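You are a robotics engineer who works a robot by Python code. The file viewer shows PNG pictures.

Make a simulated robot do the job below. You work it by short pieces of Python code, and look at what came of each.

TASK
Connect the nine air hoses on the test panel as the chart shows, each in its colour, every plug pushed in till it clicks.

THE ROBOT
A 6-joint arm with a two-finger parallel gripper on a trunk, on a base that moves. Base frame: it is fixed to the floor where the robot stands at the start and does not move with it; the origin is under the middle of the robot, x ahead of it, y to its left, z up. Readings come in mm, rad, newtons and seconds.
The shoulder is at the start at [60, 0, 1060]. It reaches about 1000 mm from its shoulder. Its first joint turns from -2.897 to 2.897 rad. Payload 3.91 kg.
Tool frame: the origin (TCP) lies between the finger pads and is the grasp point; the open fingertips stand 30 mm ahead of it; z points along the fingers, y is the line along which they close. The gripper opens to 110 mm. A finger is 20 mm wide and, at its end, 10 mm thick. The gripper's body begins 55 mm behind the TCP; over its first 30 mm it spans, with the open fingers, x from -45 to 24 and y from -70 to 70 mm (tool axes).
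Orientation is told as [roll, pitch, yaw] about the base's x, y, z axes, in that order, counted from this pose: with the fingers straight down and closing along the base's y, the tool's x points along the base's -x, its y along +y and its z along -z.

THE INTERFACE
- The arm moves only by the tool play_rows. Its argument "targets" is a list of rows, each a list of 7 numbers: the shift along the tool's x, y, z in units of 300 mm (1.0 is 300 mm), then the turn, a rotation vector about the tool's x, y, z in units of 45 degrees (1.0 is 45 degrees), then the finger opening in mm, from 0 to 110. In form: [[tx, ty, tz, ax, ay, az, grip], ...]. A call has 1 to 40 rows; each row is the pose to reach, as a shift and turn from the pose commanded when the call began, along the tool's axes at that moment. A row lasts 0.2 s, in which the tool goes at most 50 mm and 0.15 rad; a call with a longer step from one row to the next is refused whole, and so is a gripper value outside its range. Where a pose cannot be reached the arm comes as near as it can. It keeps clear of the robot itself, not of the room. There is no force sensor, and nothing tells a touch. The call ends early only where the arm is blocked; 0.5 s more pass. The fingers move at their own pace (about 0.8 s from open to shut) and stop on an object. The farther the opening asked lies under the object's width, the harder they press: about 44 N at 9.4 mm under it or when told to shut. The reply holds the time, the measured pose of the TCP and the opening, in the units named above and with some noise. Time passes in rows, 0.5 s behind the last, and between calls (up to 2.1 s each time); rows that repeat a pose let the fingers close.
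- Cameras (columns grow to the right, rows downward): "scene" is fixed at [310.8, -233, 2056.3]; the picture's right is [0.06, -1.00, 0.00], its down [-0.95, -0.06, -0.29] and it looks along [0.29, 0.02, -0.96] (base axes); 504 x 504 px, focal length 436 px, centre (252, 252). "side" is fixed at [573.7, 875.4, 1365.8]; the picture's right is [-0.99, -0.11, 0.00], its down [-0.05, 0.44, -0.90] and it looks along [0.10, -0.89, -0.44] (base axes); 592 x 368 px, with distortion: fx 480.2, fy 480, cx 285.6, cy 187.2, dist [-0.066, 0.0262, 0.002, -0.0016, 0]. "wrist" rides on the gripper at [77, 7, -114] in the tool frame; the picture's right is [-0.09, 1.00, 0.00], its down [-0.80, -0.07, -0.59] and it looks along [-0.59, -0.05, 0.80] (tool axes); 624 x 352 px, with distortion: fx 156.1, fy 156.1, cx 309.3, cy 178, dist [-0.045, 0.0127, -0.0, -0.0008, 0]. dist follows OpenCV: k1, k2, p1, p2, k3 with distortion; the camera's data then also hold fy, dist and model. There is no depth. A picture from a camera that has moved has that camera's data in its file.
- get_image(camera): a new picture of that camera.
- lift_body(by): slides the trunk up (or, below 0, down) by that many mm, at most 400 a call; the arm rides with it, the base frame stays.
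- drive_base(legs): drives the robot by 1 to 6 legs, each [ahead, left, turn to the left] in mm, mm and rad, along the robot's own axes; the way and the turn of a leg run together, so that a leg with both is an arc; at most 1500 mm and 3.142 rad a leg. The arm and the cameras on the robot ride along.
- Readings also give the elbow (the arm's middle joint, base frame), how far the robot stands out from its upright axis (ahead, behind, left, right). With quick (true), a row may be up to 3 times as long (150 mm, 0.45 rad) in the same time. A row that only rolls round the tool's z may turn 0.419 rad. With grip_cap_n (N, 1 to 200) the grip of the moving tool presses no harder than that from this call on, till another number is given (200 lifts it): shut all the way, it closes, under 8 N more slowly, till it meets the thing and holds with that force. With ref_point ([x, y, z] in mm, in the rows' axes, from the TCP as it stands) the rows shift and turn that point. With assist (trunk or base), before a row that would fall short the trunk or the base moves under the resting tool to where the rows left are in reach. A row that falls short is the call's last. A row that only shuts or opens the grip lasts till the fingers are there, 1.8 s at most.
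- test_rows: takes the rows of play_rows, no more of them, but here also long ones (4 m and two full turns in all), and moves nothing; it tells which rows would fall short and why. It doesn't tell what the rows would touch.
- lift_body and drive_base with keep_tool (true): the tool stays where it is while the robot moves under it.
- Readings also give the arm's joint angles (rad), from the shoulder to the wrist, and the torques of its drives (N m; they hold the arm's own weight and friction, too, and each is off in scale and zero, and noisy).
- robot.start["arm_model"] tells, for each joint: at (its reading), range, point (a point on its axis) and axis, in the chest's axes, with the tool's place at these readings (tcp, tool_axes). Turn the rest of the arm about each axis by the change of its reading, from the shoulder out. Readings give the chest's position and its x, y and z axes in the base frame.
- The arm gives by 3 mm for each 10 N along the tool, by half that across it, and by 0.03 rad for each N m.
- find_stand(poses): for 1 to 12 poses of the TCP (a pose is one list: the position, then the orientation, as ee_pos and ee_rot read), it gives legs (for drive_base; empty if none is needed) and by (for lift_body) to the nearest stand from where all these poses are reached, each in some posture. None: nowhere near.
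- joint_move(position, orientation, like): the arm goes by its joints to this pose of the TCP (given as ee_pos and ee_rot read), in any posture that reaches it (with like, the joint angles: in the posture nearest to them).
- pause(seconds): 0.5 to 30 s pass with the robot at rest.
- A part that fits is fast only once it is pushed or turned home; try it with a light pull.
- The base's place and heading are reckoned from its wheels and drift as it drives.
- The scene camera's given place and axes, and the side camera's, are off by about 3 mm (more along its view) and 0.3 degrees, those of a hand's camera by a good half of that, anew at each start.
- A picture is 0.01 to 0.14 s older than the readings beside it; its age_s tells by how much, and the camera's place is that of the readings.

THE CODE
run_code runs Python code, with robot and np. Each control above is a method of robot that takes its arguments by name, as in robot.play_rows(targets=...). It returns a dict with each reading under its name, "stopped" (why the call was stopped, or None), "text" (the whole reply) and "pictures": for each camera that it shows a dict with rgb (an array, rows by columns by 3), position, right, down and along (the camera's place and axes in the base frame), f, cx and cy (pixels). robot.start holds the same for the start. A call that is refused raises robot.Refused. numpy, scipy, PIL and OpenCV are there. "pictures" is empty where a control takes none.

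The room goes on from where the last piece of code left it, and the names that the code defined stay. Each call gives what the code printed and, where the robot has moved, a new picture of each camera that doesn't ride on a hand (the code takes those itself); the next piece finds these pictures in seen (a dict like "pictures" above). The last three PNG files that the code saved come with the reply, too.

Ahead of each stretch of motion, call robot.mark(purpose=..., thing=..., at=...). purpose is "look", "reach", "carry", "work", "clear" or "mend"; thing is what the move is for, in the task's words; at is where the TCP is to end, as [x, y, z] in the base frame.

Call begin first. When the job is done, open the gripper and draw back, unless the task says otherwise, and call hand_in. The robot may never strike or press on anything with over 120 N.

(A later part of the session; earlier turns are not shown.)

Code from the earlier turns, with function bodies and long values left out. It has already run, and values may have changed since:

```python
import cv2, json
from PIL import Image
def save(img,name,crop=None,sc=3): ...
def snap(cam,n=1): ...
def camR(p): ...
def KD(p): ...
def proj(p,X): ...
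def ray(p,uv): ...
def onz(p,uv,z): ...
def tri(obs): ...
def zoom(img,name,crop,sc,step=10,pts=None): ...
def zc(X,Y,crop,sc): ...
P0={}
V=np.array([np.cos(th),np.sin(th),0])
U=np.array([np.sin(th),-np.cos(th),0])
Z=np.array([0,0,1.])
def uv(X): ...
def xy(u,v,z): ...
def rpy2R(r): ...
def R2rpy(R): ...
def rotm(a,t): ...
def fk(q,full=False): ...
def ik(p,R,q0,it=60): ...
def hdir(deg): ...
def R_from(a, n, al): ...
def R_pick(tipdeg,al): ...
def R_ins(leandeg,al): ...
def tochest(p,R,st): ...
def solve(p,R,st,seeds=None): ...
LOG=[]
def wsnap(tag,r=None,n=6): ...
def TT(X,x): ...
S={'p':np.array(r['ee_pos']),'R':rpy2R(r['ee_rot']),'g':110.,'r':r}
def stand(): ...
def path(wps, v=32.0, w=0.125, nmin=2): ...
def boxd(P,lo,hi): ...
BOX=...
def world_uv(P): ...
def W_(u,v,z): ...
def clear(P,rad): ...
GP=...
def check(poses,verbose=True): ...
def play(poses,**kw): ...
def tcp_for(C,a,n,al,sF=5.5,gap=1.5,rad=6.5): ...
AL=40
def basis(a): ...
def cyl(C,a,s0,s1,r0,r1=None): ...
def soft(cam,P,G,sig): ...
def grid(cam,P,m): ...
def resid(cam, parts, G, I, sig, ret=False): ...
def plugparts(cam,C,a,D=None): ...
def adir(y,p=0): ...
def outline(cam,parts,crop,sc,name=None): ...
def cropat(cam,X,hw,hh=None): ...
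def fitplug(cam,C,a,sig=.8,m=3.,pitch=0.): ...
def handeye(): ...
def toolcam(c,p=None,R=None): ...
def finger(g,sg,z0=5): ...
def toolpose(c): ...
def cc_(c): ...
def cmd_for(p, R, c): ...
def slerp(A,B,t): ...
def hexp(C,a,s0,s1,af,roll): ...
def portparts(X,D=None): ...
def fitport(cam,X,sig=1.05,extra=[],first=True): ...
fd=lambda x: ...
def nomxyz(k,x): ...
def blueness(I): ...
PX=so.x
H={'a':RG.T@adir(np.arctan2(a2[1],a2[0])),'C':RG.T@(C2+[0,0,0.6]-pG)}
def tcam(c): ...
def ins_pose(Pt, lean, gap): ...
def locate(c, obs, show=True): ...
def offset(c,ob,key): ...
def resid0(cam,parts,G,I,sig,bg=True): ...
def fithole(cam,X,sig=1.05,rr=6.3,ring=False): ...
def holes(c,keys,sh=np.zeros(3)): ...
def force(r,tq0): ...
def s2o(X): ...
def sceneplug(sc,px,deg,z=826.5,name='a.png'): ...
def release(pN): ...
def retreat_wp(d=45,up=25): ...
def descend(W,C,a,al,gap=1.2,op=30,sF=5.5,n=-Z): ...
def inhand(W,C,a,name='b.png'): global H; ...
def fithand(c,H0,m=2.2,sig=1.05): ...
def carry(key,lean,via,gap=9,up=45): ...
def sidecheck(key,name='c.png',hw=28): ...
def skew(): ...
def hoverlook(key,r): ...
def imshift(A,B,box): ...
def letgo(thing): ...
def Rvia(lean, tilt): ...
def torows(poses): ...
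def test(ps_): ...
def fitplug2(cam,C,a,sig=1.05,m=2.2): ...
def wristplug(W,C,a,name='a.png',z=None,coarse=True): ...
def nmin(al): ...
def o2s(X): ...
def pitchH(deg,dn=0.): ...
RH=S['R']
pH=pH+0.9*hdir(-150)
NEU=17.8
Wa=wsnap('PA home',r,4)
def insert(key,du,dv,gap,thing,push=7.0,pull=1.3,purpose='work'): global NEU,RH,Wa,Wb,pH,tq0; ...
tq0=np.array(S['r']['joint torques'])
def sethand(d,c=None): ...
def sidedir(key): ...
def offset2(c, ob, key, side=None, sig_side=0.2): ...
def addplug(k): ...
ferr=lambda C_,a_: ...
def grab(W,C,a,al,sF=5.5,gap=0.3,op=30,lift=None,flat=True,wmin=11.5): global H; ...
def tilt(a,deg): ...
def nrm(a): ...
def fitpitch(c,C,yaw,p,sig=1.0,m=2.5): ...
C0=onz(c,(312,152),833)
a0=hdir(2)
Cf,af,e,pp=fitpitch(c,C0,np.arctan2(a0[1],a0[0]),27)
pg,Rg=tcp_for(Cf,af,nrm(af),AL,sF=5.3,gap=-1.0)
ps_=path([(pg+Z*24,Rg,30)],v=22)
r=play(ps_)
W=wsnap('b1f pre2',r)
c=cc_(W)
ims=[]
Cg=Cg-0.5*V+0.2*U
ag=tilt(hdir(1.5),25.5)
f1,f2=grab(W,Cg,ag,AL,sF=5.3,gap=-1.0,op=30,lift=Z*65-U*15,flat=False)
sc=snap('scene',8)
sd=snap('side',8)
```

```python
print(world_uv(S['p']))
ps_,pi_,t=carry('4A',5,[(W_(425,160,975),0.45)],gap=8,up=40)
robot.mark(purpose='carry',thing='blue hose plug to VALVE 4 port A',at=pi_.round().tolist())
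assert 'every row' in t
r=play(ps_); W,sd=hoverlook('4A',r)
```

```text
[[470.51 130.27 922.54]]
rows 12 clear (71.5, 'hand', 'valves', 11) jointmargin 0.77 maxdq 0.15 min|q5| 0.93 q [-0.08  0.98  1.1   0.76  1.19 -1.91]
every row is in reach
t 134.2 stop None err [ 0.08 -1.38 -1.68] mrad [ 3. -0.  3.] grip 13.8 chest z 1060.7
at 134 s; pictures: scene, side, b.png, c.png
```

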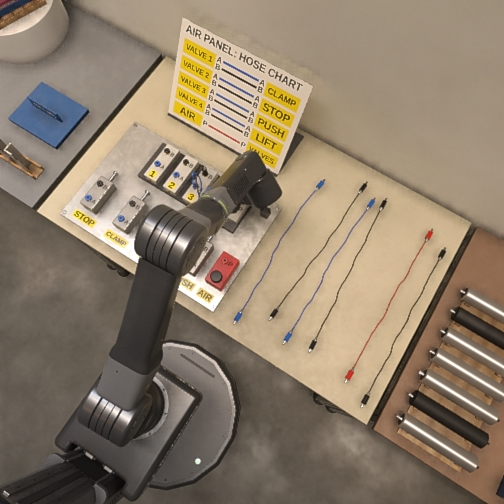

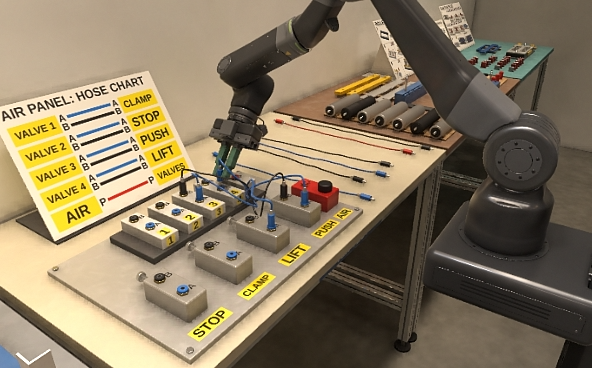

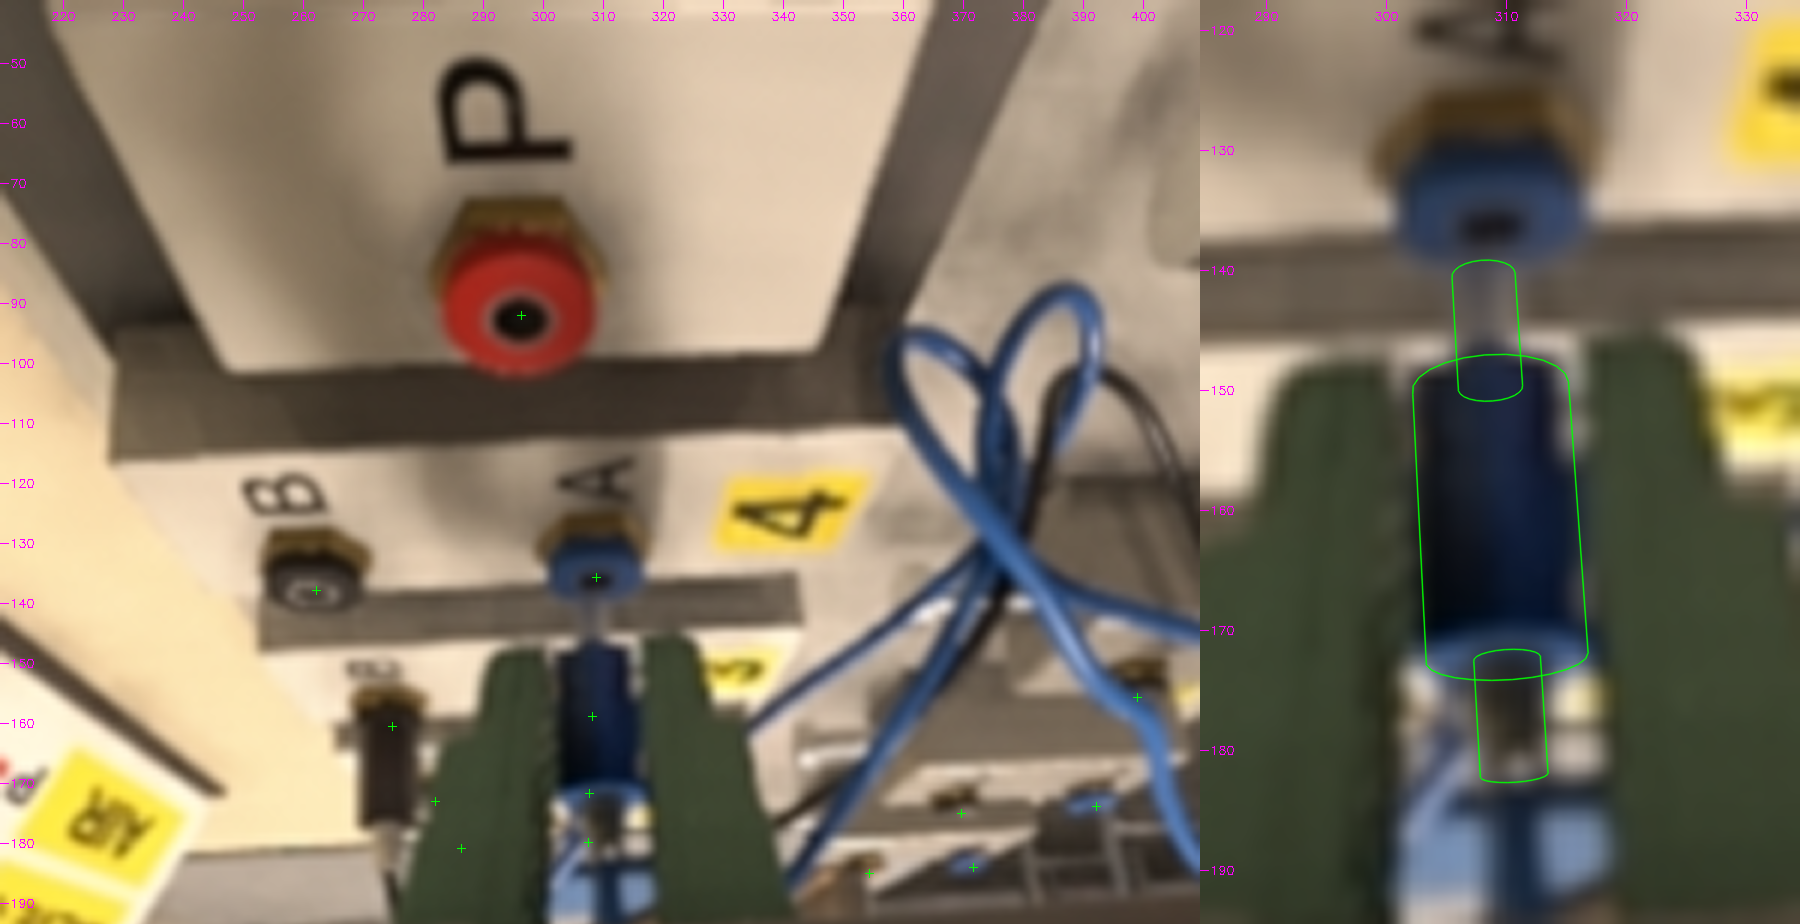

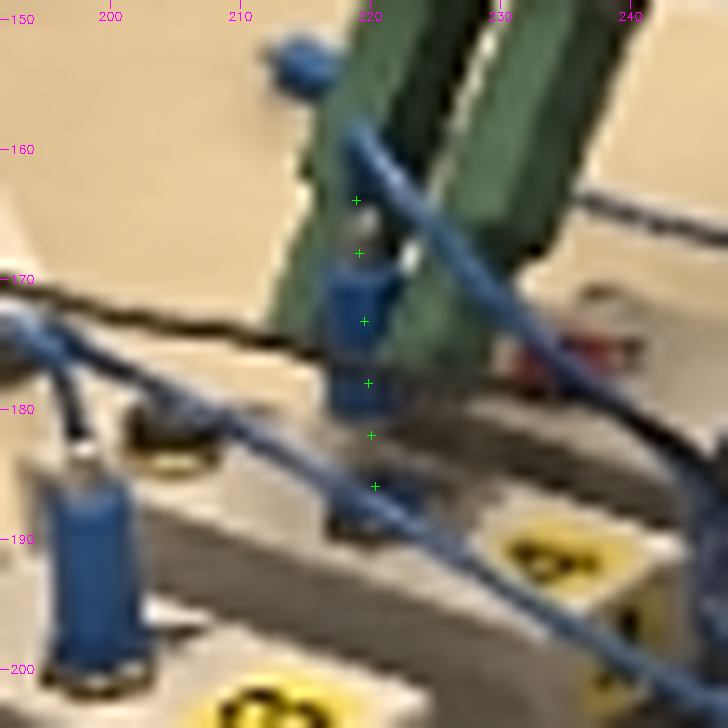

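```python
ob={'4A':((308.7,136.3),.25),'VP':((296.2,92.7),.25),'4B':((260.8,138.5),.4)}
d=offset2(W,ob,'4A'); d=offset2(W,ob,'4A',side=0.15,sig_side=.35)
```

```text
x [-0.53 -0.99  1.76  1.37 -0.72  3.05  0.  ] res [-0.2  0.4 -0.6 -0.4  1.7  0.2] 0.0
port - tip: u 0.51 v -0.81 z -4.43  side px 0.41
x [-0.47 -0.87  1.62  1.15 -0.6   3.2  -0.25] res [-0.3  0.4 -0.6 -0.3  1.7  0.1] 0.4
port - tip: u 0.14 v -0.80 z -4.65  side px 0.30
at 134 s; pictures: none, as the robot has not moved
```

```python
ok=insert('4A',0.3,-0.7,5.3,'blue hose plug in VALVE 4 port A',pull=1.8); print(ok)
```

```text
t 135.0 stop None err [ 0.04 -1.35  1.32] mrad [ 2. -0.  1.] grip 13.8 chest z 1060.8
entering 5.6 N give 3.0
t 135.8 stop None err [-0.06 -1.45  8.22] mrad [ 7. -4.  5.] grip 13.8 chest z 1060.5
push 26.9 N give 9.9 [2.1, -19.98, -0.03, -3.6, -2.09, -1.22, -0.16]
depth not as expected, no pull
False
at 136 s; pictures: scene, side, a.png, c.png
```

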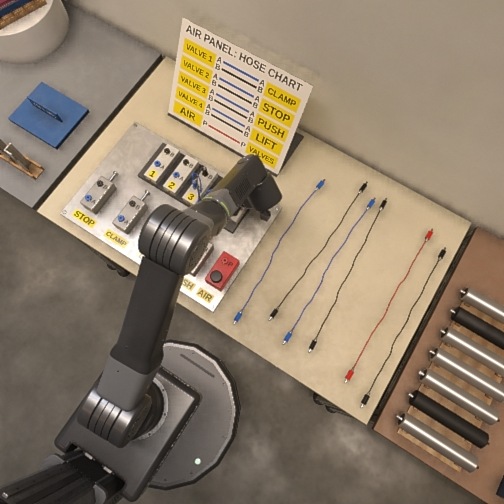

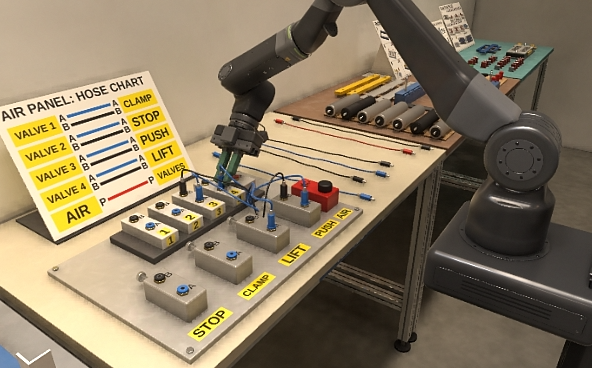

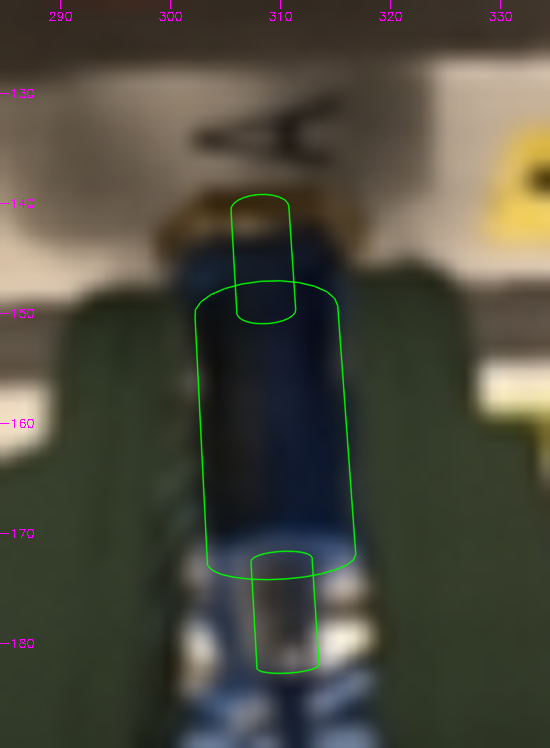

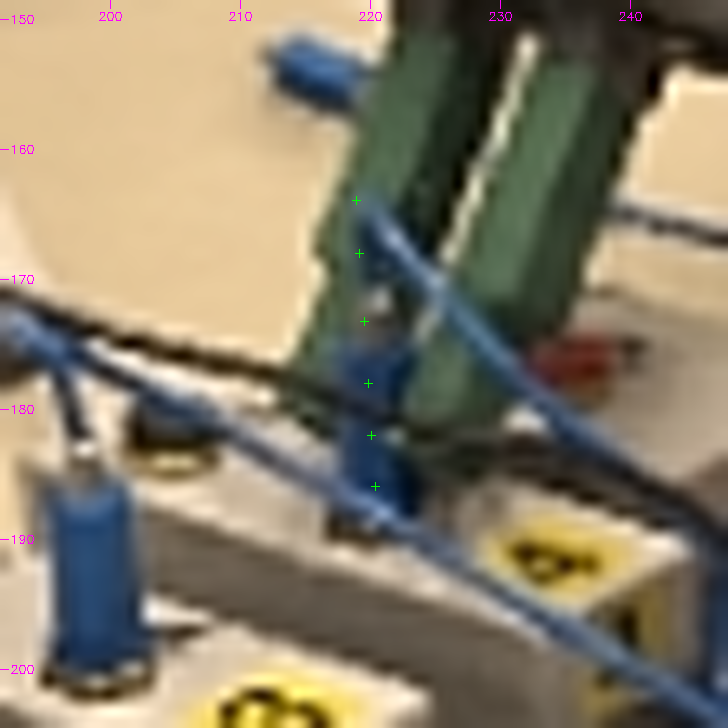

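```python
idx=[i for i,l in enumerate(LOG) if l['tag'].endswith('home')]
print([(i,LOG[i]['tag']) for i in idx])
ims=[zoom(cv2.convertScaleAbs(LOG[i]['rgb'],alpha=2.0),None,(290,125,328,190),11) for i in idx[-5:]]
Image.fromarray(np.hstack(ims)[:,-2000:]).save('a.png')
for i in idx[-5:]+[i-1 for i in idx[-1:]]:
    l=LOG[i]; print(l['tag'],l['r'].get('ee_pos'),toolpose(l)[0])
print(H,pH,NEU)
sd=snap('side',12)
Image.fromarray(np.hstack([zoom(sd['rgb'],None,cropat(sd,P0[k]+Z*20,9,16),22,pts=proj(sd,[P0[k]+Z*h for h in(0,25,35)])) for k in('4A','3A','LA','PA')])).save('b.png')
```

```text
[(8, '3A home'), (19, 'PB home'), (23, 'PB home'), (36, 'PB home'), (43, 'PA home'), (48, 'PA home'), (58, 'LA home'), (65, '3B home'), (72, '4A home')]
PA home [629.8, -15.9, 911.0] [630.22 -16.87 910.56]
PA home [628.4, -17.1, 911.1] [629.54 -17.64 909.53]
LA home [670.0, 53.5, 912.0] [669.96  54.42 910.8 ]
3B home [903.5, -75.1, 917.9] [902.01 -75.49 916.46]
4A home [818.1, -113.9, 911.5] [ 817.09 -113.98  910.22]
4A hover [819.0, -113.9, 925.1] [ 819.81 -113.84  924.72]
{'a': array([ 0.64, -0.  ,  0.77]), 'C': array([-4.04, -0.04, 24.39])} [ 818.16 -112.45  926.78] 16.5
at 136 s; pictures: a.png, b.png
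```

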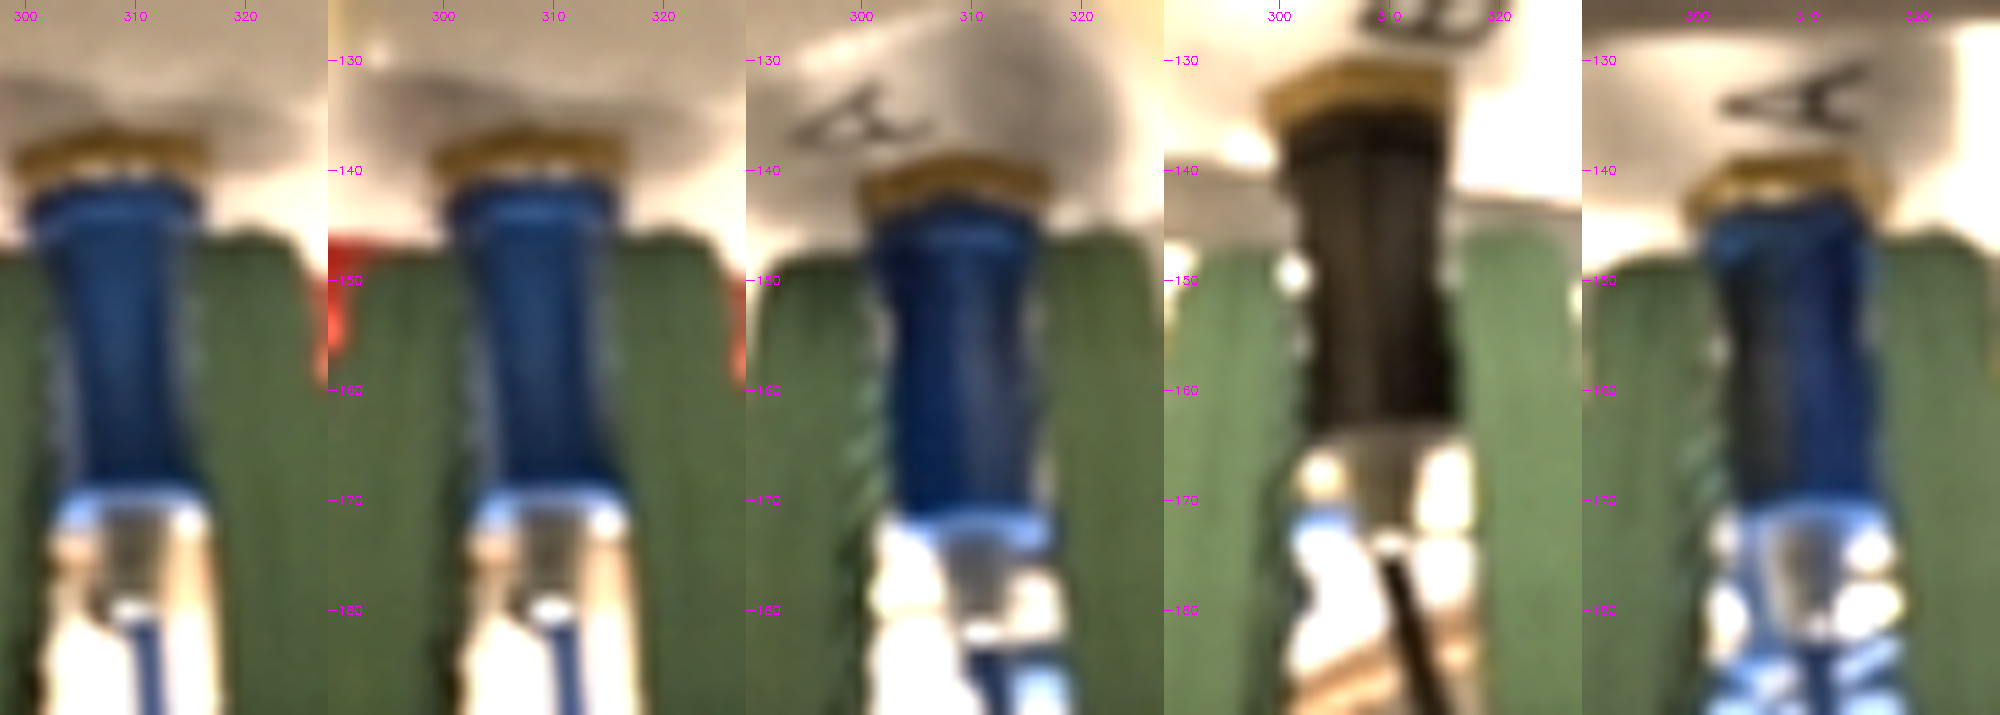

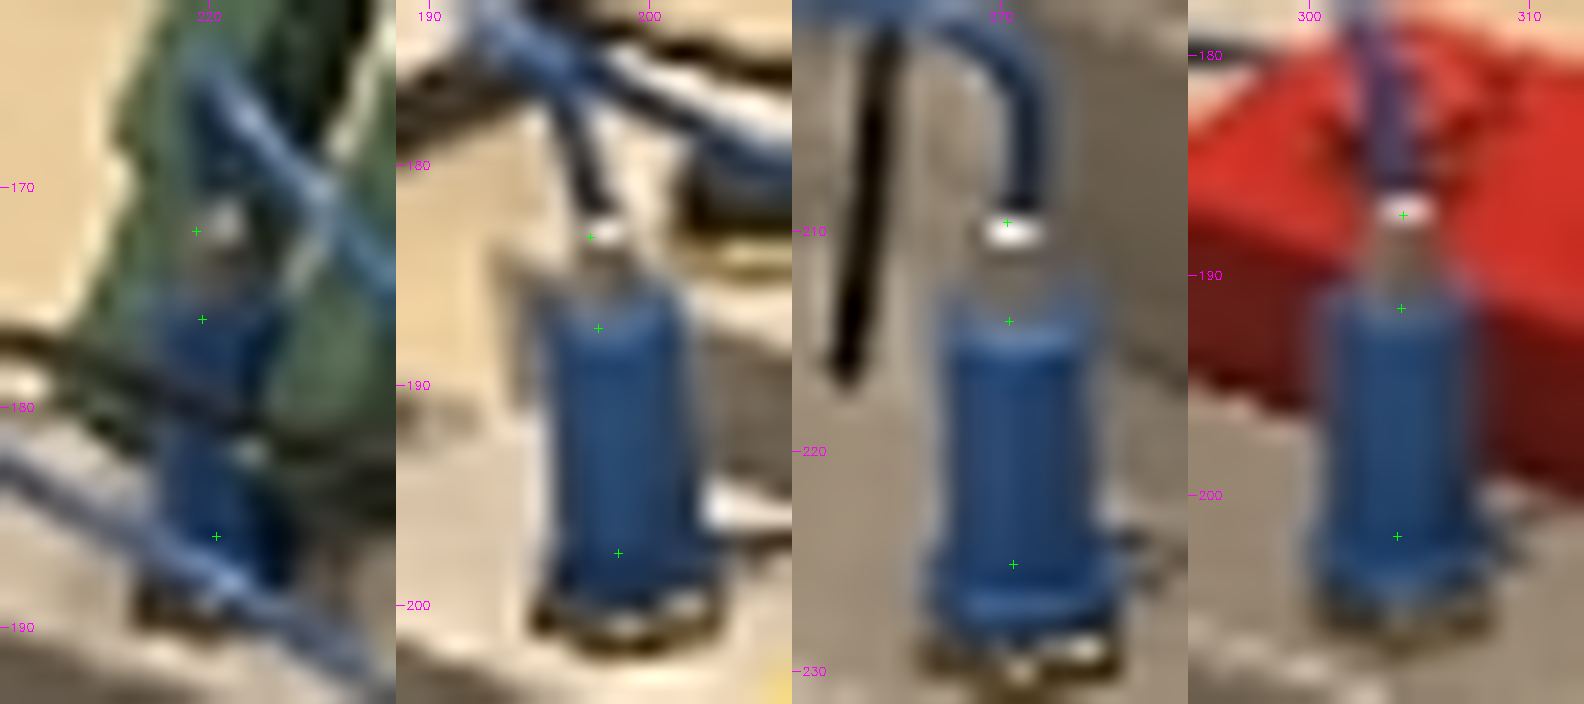

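```python
NEU=14.8; e0=-1.0
r=play([(pH-Z*(NEU+2),RH,0),(pH-Z*(NEU-1.8),RH,0)]); F2=force(r,tq0); Wb=wsnap('4A pull',r,4)
print('pull %.1f N'%F2,'give %.1f'%(r['ee_pos'][2]-S['p'][2]-e0),r['joint torques'],'port shift px',imshift(Wa,Wb,(296,126,320,143)))
Image.fromarray(np.hstack([zoom(cv2.convertScaleAbs(l['rgb'],alpha=2.0),None,(285,122,335,190),11) for l in(Wa,Wb)])).save('a.png')
sc=snap('scene',8); C1,a1=sceneplug(sc,(237.5,316.5),-88,name='b.png'); C1f,a1f=sceneplug(sc,(320,184),72,name='c.png')
```

```text
t 136.7 stop None err [ 0.24 -0.95 -1.98] mrad [-4.  4.  4.] grip 13.8 chest z 1058.9
pull -7.0 N give -1.0 [0.49, -40.79, -0.01, -11.34, 0.44, 0.6, -0.05] port shift px (-0.12, -0.25, 0.97)
scene plug uv [553.68 -52.99 826.5 ] dir -90.9 e 9.2
scene plug uv [547.46 426.45 826.5 ] dir 83.1 e 8.4
at 137 s; pictures: scene, side, a.png, b.png, c.png
```

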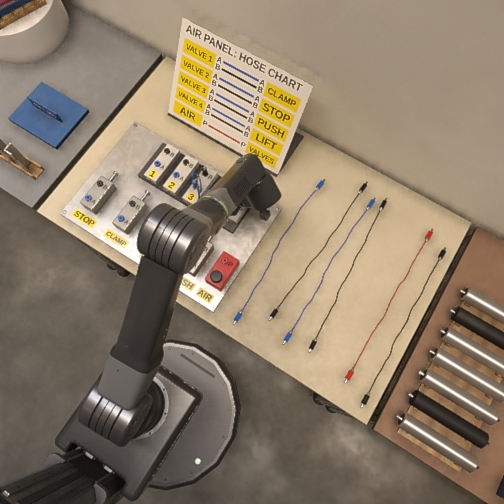

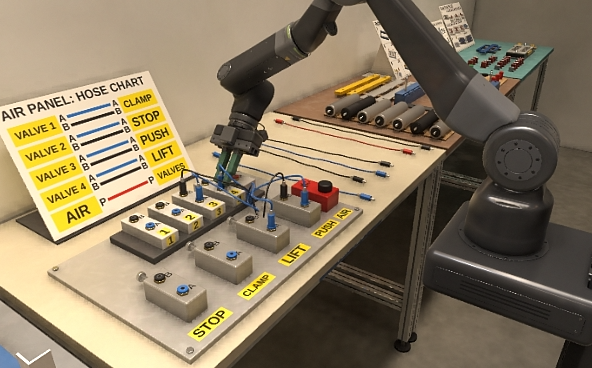

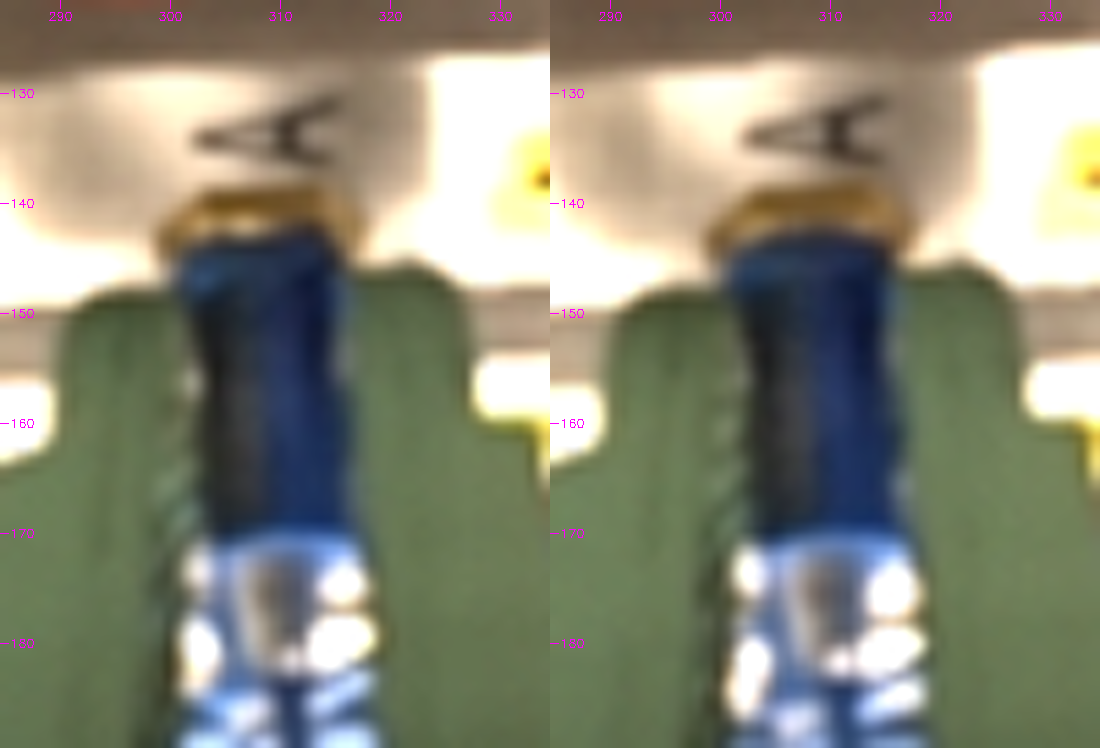

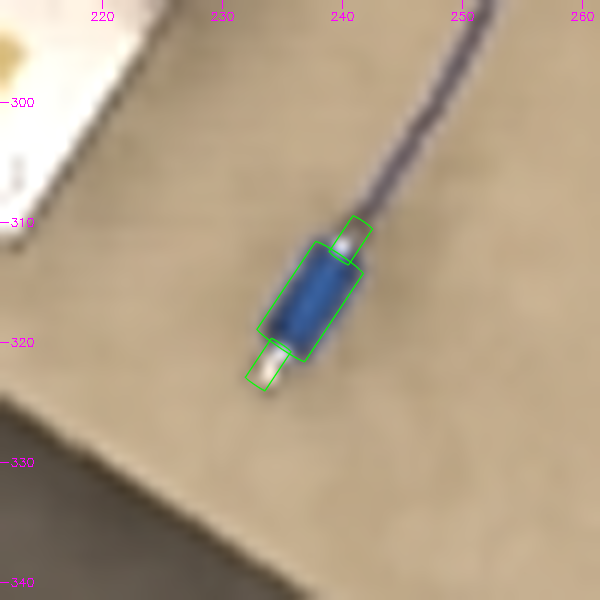

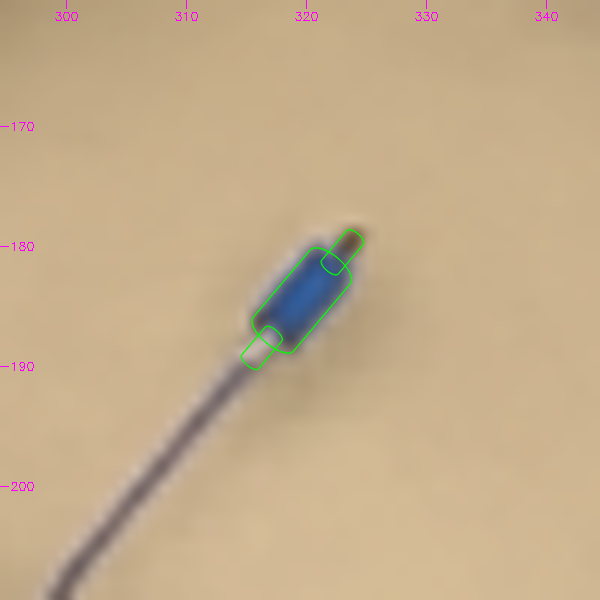

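```python
addplug('4A')
Wh=LOG[71]; print(Wh['tag']); ch=cc_(Wh)
zoom(Wh['rgb'],'a.png',(110,0,510,200),4,step=20)
for px in((246.7,101.5),(346,98),(228,116.5),(252,138.5)): print(px,world_uv(onz(ch,px,874.5)))
print(world_uv(nomxyz('4A',PX)), GP.shape, np.unique(GP.round(),axis=0)[::max(1,len(GP)//30)])
```

```text
4A hover
(246.7, 101.5) [[360.06 250.99 872.5 ]]
(346, 98) [[359.88 172.96 872.5 ]]
(228, 116.5) [[342.91 273.69 872.5 ]]
(252, 138.5) [[301.66 266.16 872.5 ]]
[[311.25 201.85 877.61]] (40, 3) [[ -45.  -25. -100.]
 [ -45.  -25.  -60.]
 [ -45.   25. -100.]
 [ -45.   25.  -60.]
 [ -24.  -63. -100.]
 [ -24.  -63.  -55.]
 [ -24.  -42. -100.]
 [ -24.  -42.  -55.]
 [ -24.  -21. -100.]
 [ -24.  -21.  -55.]
 [ -24.    0. -100.]
 [ -24.    0.  -55.]
 [ -24.   21. -100.]
 [ -24.   21.  -55.]
 [ -24.   42. -100.]
 [ -24.   42.  -55.]
 [ -24.   63. -100.]
 [ -24.   63.  -55.]
 [  24.  -63. -100.]
 [  24.  -63.  -55.]
 [  24.  -42. -100.]
 [  24.  -42.  -55.]
 [  24.  -21. -100.]
 [  24.  -21.  -55.]
 [  24.    0. -100.]
 [  24.    0.  -55.]
 [  24.   21. -100.]
 [  24.   21.  -55.]
 [  24.   42. -100.]
 [  24.   42.  -55.]
 [  24.   63. -100.]
 [  24.   63.  -55.]
 [  70.   -6. -125.]
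 [  70.   22. -125.]
 [  85.   -6. -107.]
 [  85.   22. -107.]
 [  87.   -6. -140.]
 [  87.   22. -140.]
 [ 102.   -6. -123.]
 [ 102.   22. -123.]]
at 137 s; pictures: a.png
```

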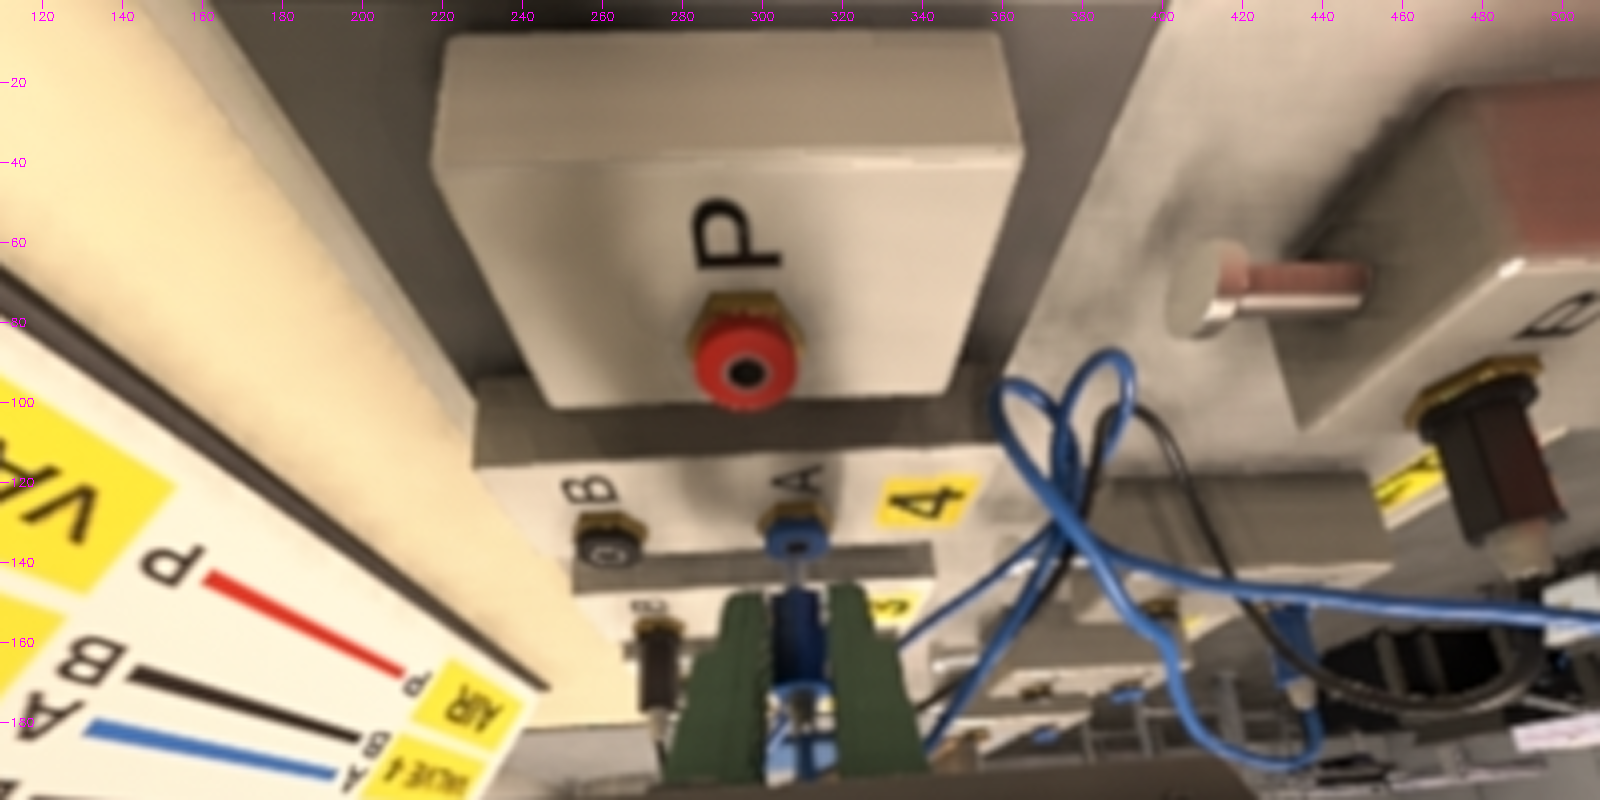

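```python
BOX['valves']=([85,155,0],[345,275,880]); BOX['pblock']=([358,170,0],[408,252,872]); BOX['vpport']=([364,200,0],[386,222,881]); BOX['vbase']=([70,145,0],[425,285,842])
a1=hdir(-89)
pg,Rg=tcp_for(C1,a1,-Z,AL,gap=0.3); pre=pg+Z*32-a1*10
print(world_uv(pre))
def topre(C1,a1,via,al=None,h=32):
    pg,Rg=tcp_for(C1,a1,-Z,al or AL,gap=0.3); pre=pg+Z*h-a1*10; w0=retreat_wp(40,35); R1=S['R']
    wp=[w0]+[(p,(t if isinstance(t,np.ndarray) else slerp(R1,Rg,t)),30.) for p,t in via]+[(pre+Z*45,Rg,30.),(pre,Rg,30.)]
    ps_=path(wp); check(ps_); return ps_,pg,test(ps_)
ps_,pg,ok=topre(C1,a1,[(W_(490,110,1020),0.45)])
```

```text
[[553.22 -23.52 877.25]]
rows 22 clear (24.8, 'hand', 'air', 21) jointmargin 0.42 maxdq 0.13 min|q5| 1.21 q [ 0.05  1.02  1.47 -0.05  1.52 -0.04]
every row is in reach
at 137 s; pictures: scene, side
```

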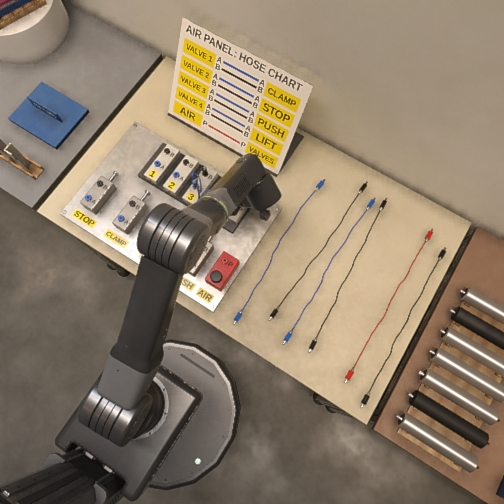

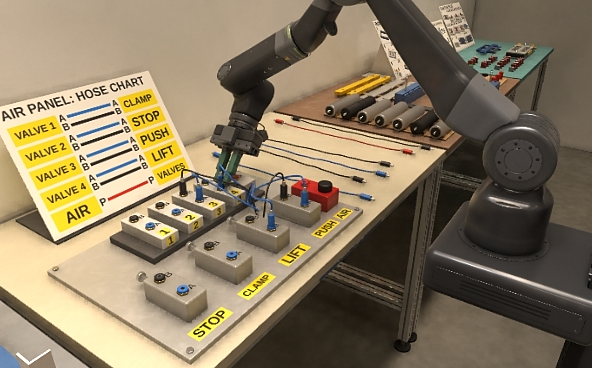

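```python
letgo('blue hose plug in VALVE 4 port A')
ps_,pg,ok=topre(C1,a1,[(W_(490,110,1020),0.45)]); assert ok
robot.mark(purpose='reach',thing='near plug of the third blue hose',at=pg.round().tolist())
r=play(ps_); W=wsnap('b2n pre',r); C2,a2=wristplug(W,C1,a1)
sd=snap('side',8); zoom(sd['rgb'],'c.png',(160,150,340,250),7);
```

```text
t 137.7 stop None err [-0.46 -1.45 -0.48] mrad [6. 7. 6.] grip 31.8 chest z 1059.3
rows 22 clear (24.8, 'hand', 'air', 21) jointmargin 0.42 maxdq 0.13 min|q5| 1.20 q [ 0.05  1.02  1.47 -0.05  1.52 -0.04]
every row is in reach
t 142.5 stop None err [ 0.89 -1.28  1.66] mrad [-4.  0.  2.] grip 30.4 chest z 1060.5
wrist plug [552.73 -53.63 824.4 ] moved [-1.89  2.03  0.  ] dir -89.2 (was -89.0) e 14.0
cam-cmd [-0.35  0.04  1.24] ee-cmd [ 0.89 -1.28  1.66]
at 143 s; pictures: scene, side, a.png, c.png
```

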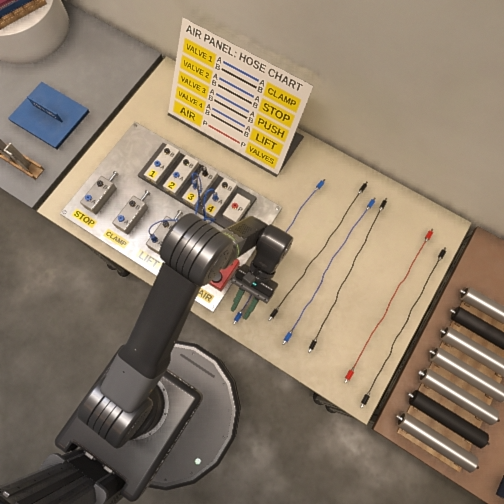

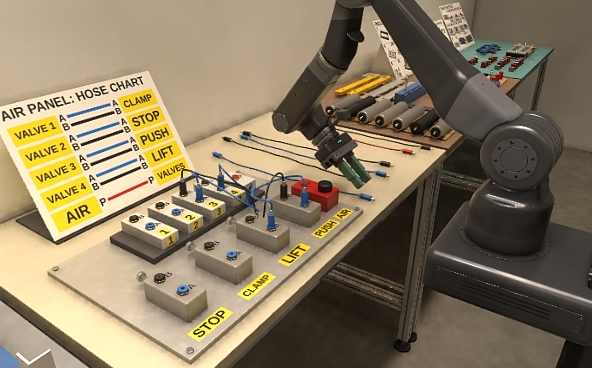

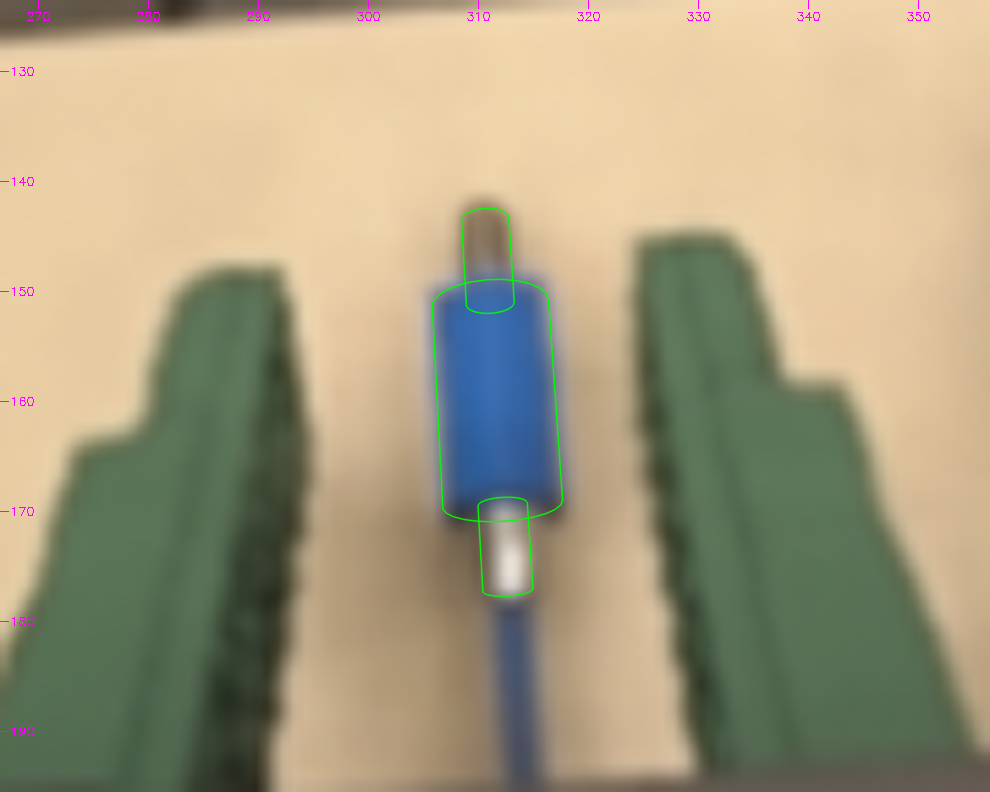

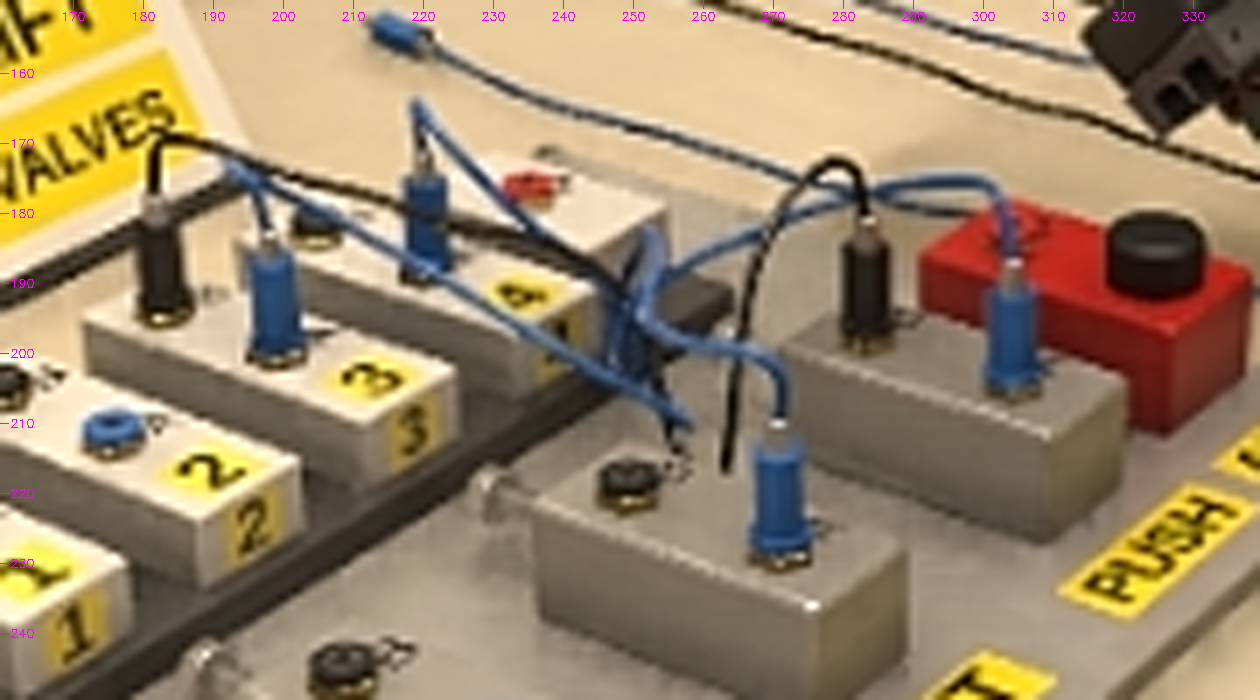

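```python
f1,f2=grab(W,C2,a2,AL,sF=5.5,gap=0.3,op=30,lift=Z*60-V*8)
sethand((f1+f2)/2); print(world_uv(S['p']))
```

```text
rows 3 clear (13.9, 'hand', 'air', 2) jointmargin 0.53 maxdq 0.05 min|q5| 1.44 q [ 0.05  1.08  1.49 -0.04  1.44 -0.03]
t 143.6 stop None err [-0.11 -0.39  1.17] mrad [-3.  2.  3.] grip 30.5 chest z 1060.6
t 144.3 stop None err [ 2.09 -1.59  0.97] mrad [-2.  4.  3.] grip 14.1 chest z 1060.5
n raw 19.5 min 19.6 s 17.5 [-0.17, -31.96, -0.02, -3.01, -0.43, 0.47, 0.0]
t 145.5 stop None err [ 0.9   1.65 -0.23] mrad [-2.  2.  0.] grip 14.1 chest z 1060.5
tip fit closed (array([-0.35,  0.3 ]), np.float64(9.50650768375643)) lifted (array([-1.26,  1.54]), np.float64(8.247783553605656))
tip y -1.00 rear y -0.02 skew -1.3 deg {'a': array([ 0.64, -0.02,  0.77]), 'C': array([-3.24, -0.55, 26.72])}
[[552.38 -43.82 904.13]]
at 146 s; pictures: scene, side, a.png
```

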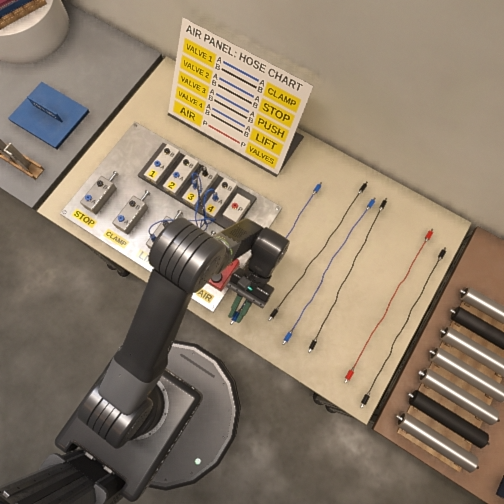

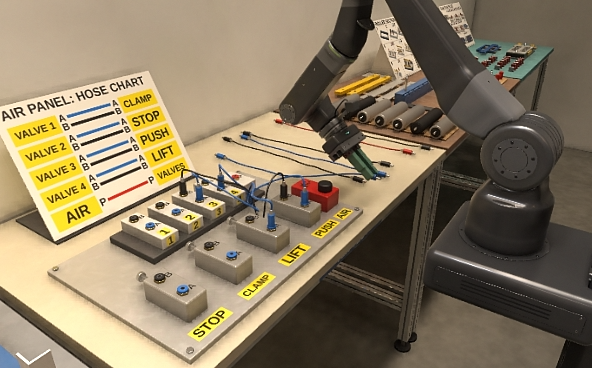

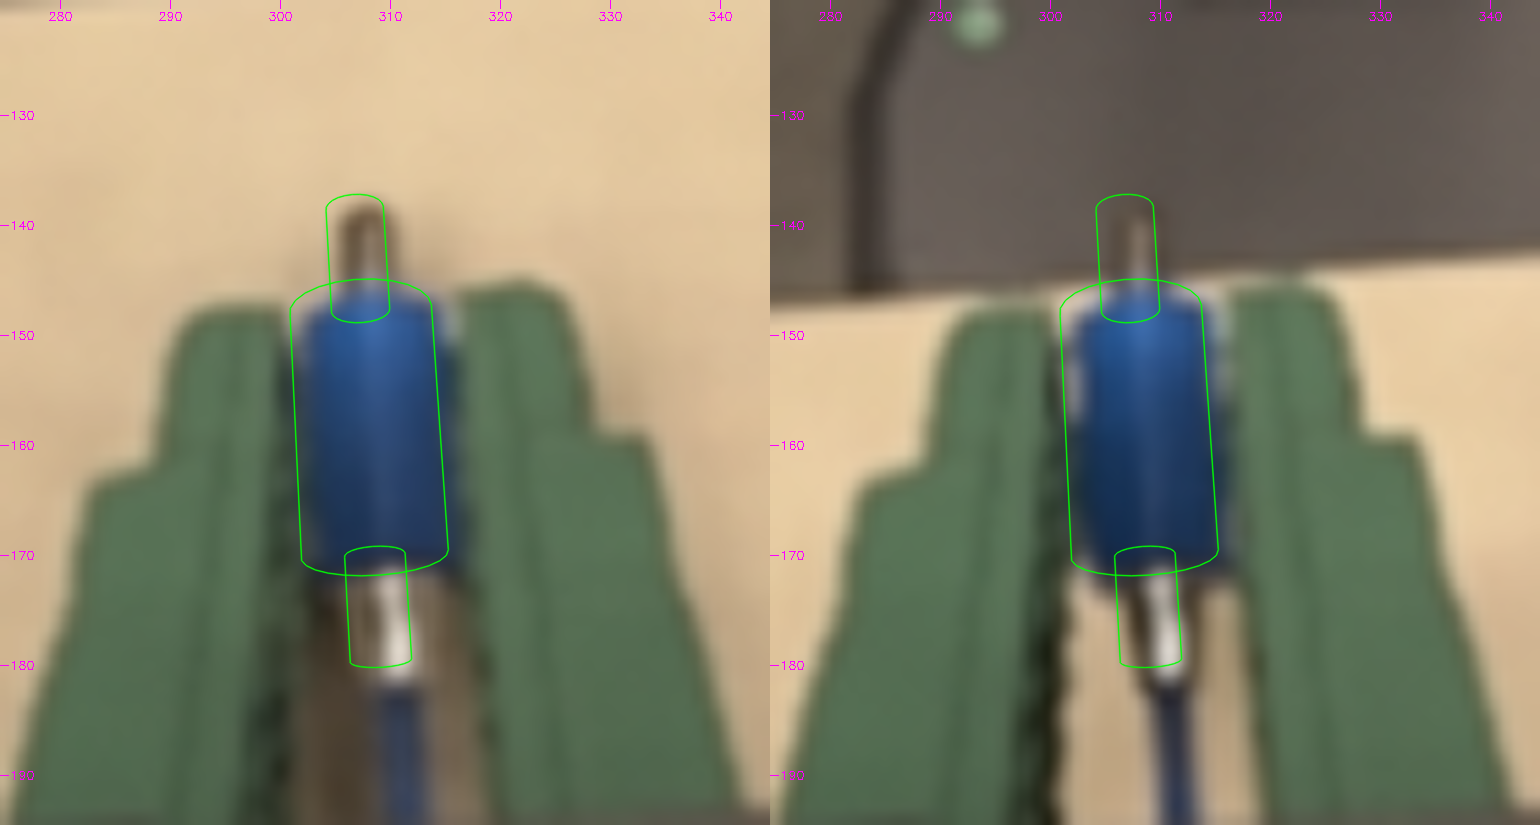

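```python
a_=np.array([H['a'][0],0,H['a'][2]]); a_/=np.linalg.norm(a_); n_=np.array([-a_[2],0,a_[0]])
H={'a':a_,'C':a_*17.5+n_*19.6+[0,-.2,0]}; sethand(f1*[.7,1])
sc=snap('scene',8); Cfar,afar=sceneplug(sc,(317.5,188),83,name='b.png')
def tractrix(ps_,Cf,af,L=438):
    # rough model of the trailing plug: its rear is drawn toward the hand when the hose is taut
    rear=Cf-af*22; a=af.copy(); out=[]
    P=[S['p']+S['R']@(H['C']-H['a']*22)]+[p+R@(H['C']-H['a']*22) for p,R,g in ps_]; A=[S['R']@H['a']]+[R@H['a'] for p,R,g in ps_]
    for i in range(len(ps_)):
        for t in np.linspace(0.1,1,10):
            q=P[i]+(P[i+1]-P[i])*t; ax=A[i+1]; d=rear-q; cs=-(ax@d)/np.linalg.norm(d); ang=np.arccos(np.clip(cs,-1,1))
            Le=L-12*(ang-np.sin(ang))-8*(1-cs)*.5; hz=np.sqrt(max(Le**2-d[2]**2,1)); hd=np.hypot(d[0],d[1])
            if hd>hz:
                mv=-np.array([d[0],d[1],0])/hd*(hd-hz); piv=rear+a*30; rear=rear+mv; a=piv-rear; a/=np.linalg.norm(a)
        out.append(np.r_[world_uv(rear+a*22)[0,:2],np.degrees(np.arctan2(a@V,a@U)),hz-hd])
    return np.array(out)
rear0=S['p']+S['R']@(H['C']-H['a']*22); print('taut length now',np.linalg.norm(Cfar-afar*22-rear0))
ps_,pi_,t=carry('1A',-15,[(W_(490,-35,1040),0.3),(W_(330,40,1085),0.6),(W_(175,150,1030),0.9)],gap=8,up=25)
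print(tractrix(ps_,Cfar,afar).round())
```

```text
tip y -0.44 rear y 0.08 skew -0.7 deg {'a': array([ 0.64, -0.01,  0.77]), 'C': array([-3.59, -0.2 , 26.23])}
scene plug uv [546.18 410.95 826.5 ] dir 89.0 e 7.7
taut length now 436.5691719746244
rows 23 clear (37.4, 'hand', 'p3A', 22) jointmargin 0.49 maxdq 0.11 min|q5| 0.74 q [-0.45  0.96  1.13  0.82  0.74 -1.39]
every row is in reach
[[544. 413.  89.  -0.]
 [544. 406.  89.  -1.]
 [544. 399.  89.  -1.]
 [544. 391.  89.  -1.]
 [543. 382.  87.  -1.]
 [543. 374.  86.  -1.]
 [542. 369.  84.  -1.]
 [541. 363.  82.  -1.]
 [539. 357.  80.  -1.]
 [537. 350.  76.  -1.]
 [534. 342.  71.  -1.]
 [531. 334.  66.  -1.]
 [527. 328.  62.  -1.]
 [523. 323.  58.  -1.]
 [520. 319.  54.  -1.]
 [516. 315.  50.  -1.]
 [511. 311.  46.  -1.]
 [507. 308.  42.  -1.]
 [504. 306.  40.  -0.]
 [503. 305.  38.  -0.]
 [503. 305.  38.   2.]
 [503. 305.  38.  11.]
 [503. 305.  38.  14.]]
at 146 s; pictures: scene, side, b.png
```

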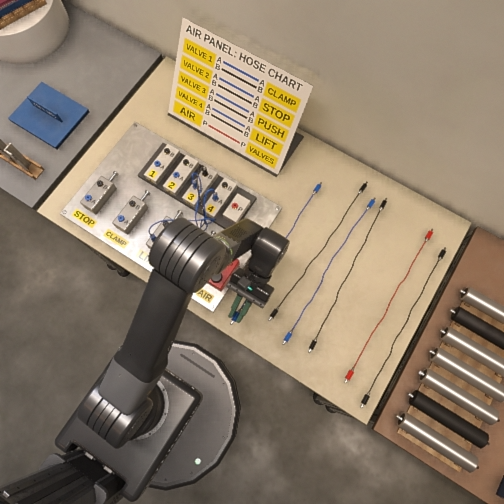

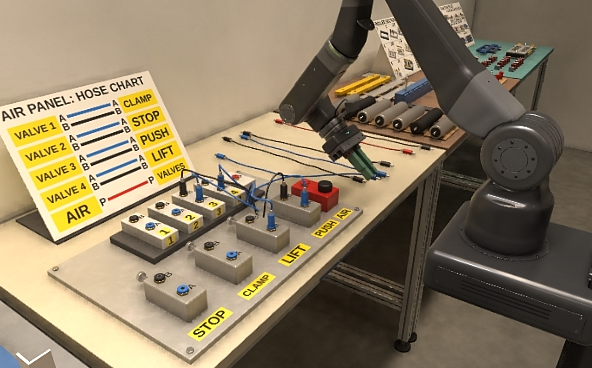

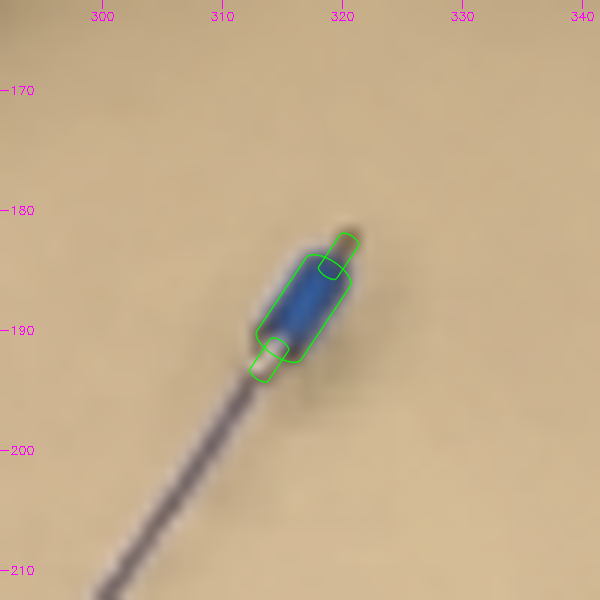

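```python
ps_,pi_,t=carry('1A',-15,[(W_(505,5,1010),0.25),(W_(355,85,1060),0.6),(W_(190,175,1010),0.9)],gap=8,up=22)
print(tractrix(ps_,Cfar,afar).round()[::2]); print(tractrix(ps_,Cfar,afar,L=425).round()[-1]); print(len(ps_))
```

```text
rows 21 clear (37.4, 'hand', 'p3A', 20) jointmargin 0.46 maxdq 0.10 min|q5| 0.74 q [-0.45  0.96  1.13  0.82  0.74 -1.39]
every row is in reach
[[544. 415.  89.   5.]
 [544. 415.  89.  14.]
 [544. 415.  89.  22.]
 [544. 415.  89.  22.]
 [544. 415.  89.   9.]
 [543. 409.  82.  -1.]
 [538. 397.  69.  -1.]
 [528. 384.  55.  -1.]
 [511. 368.  41.  -1.]
 [493. 357.  32.  -1.]
 [493. 357.  32.   9.]]
[485. 338.  29.  10.]
21
at 146 s; pictures: scene, side
```

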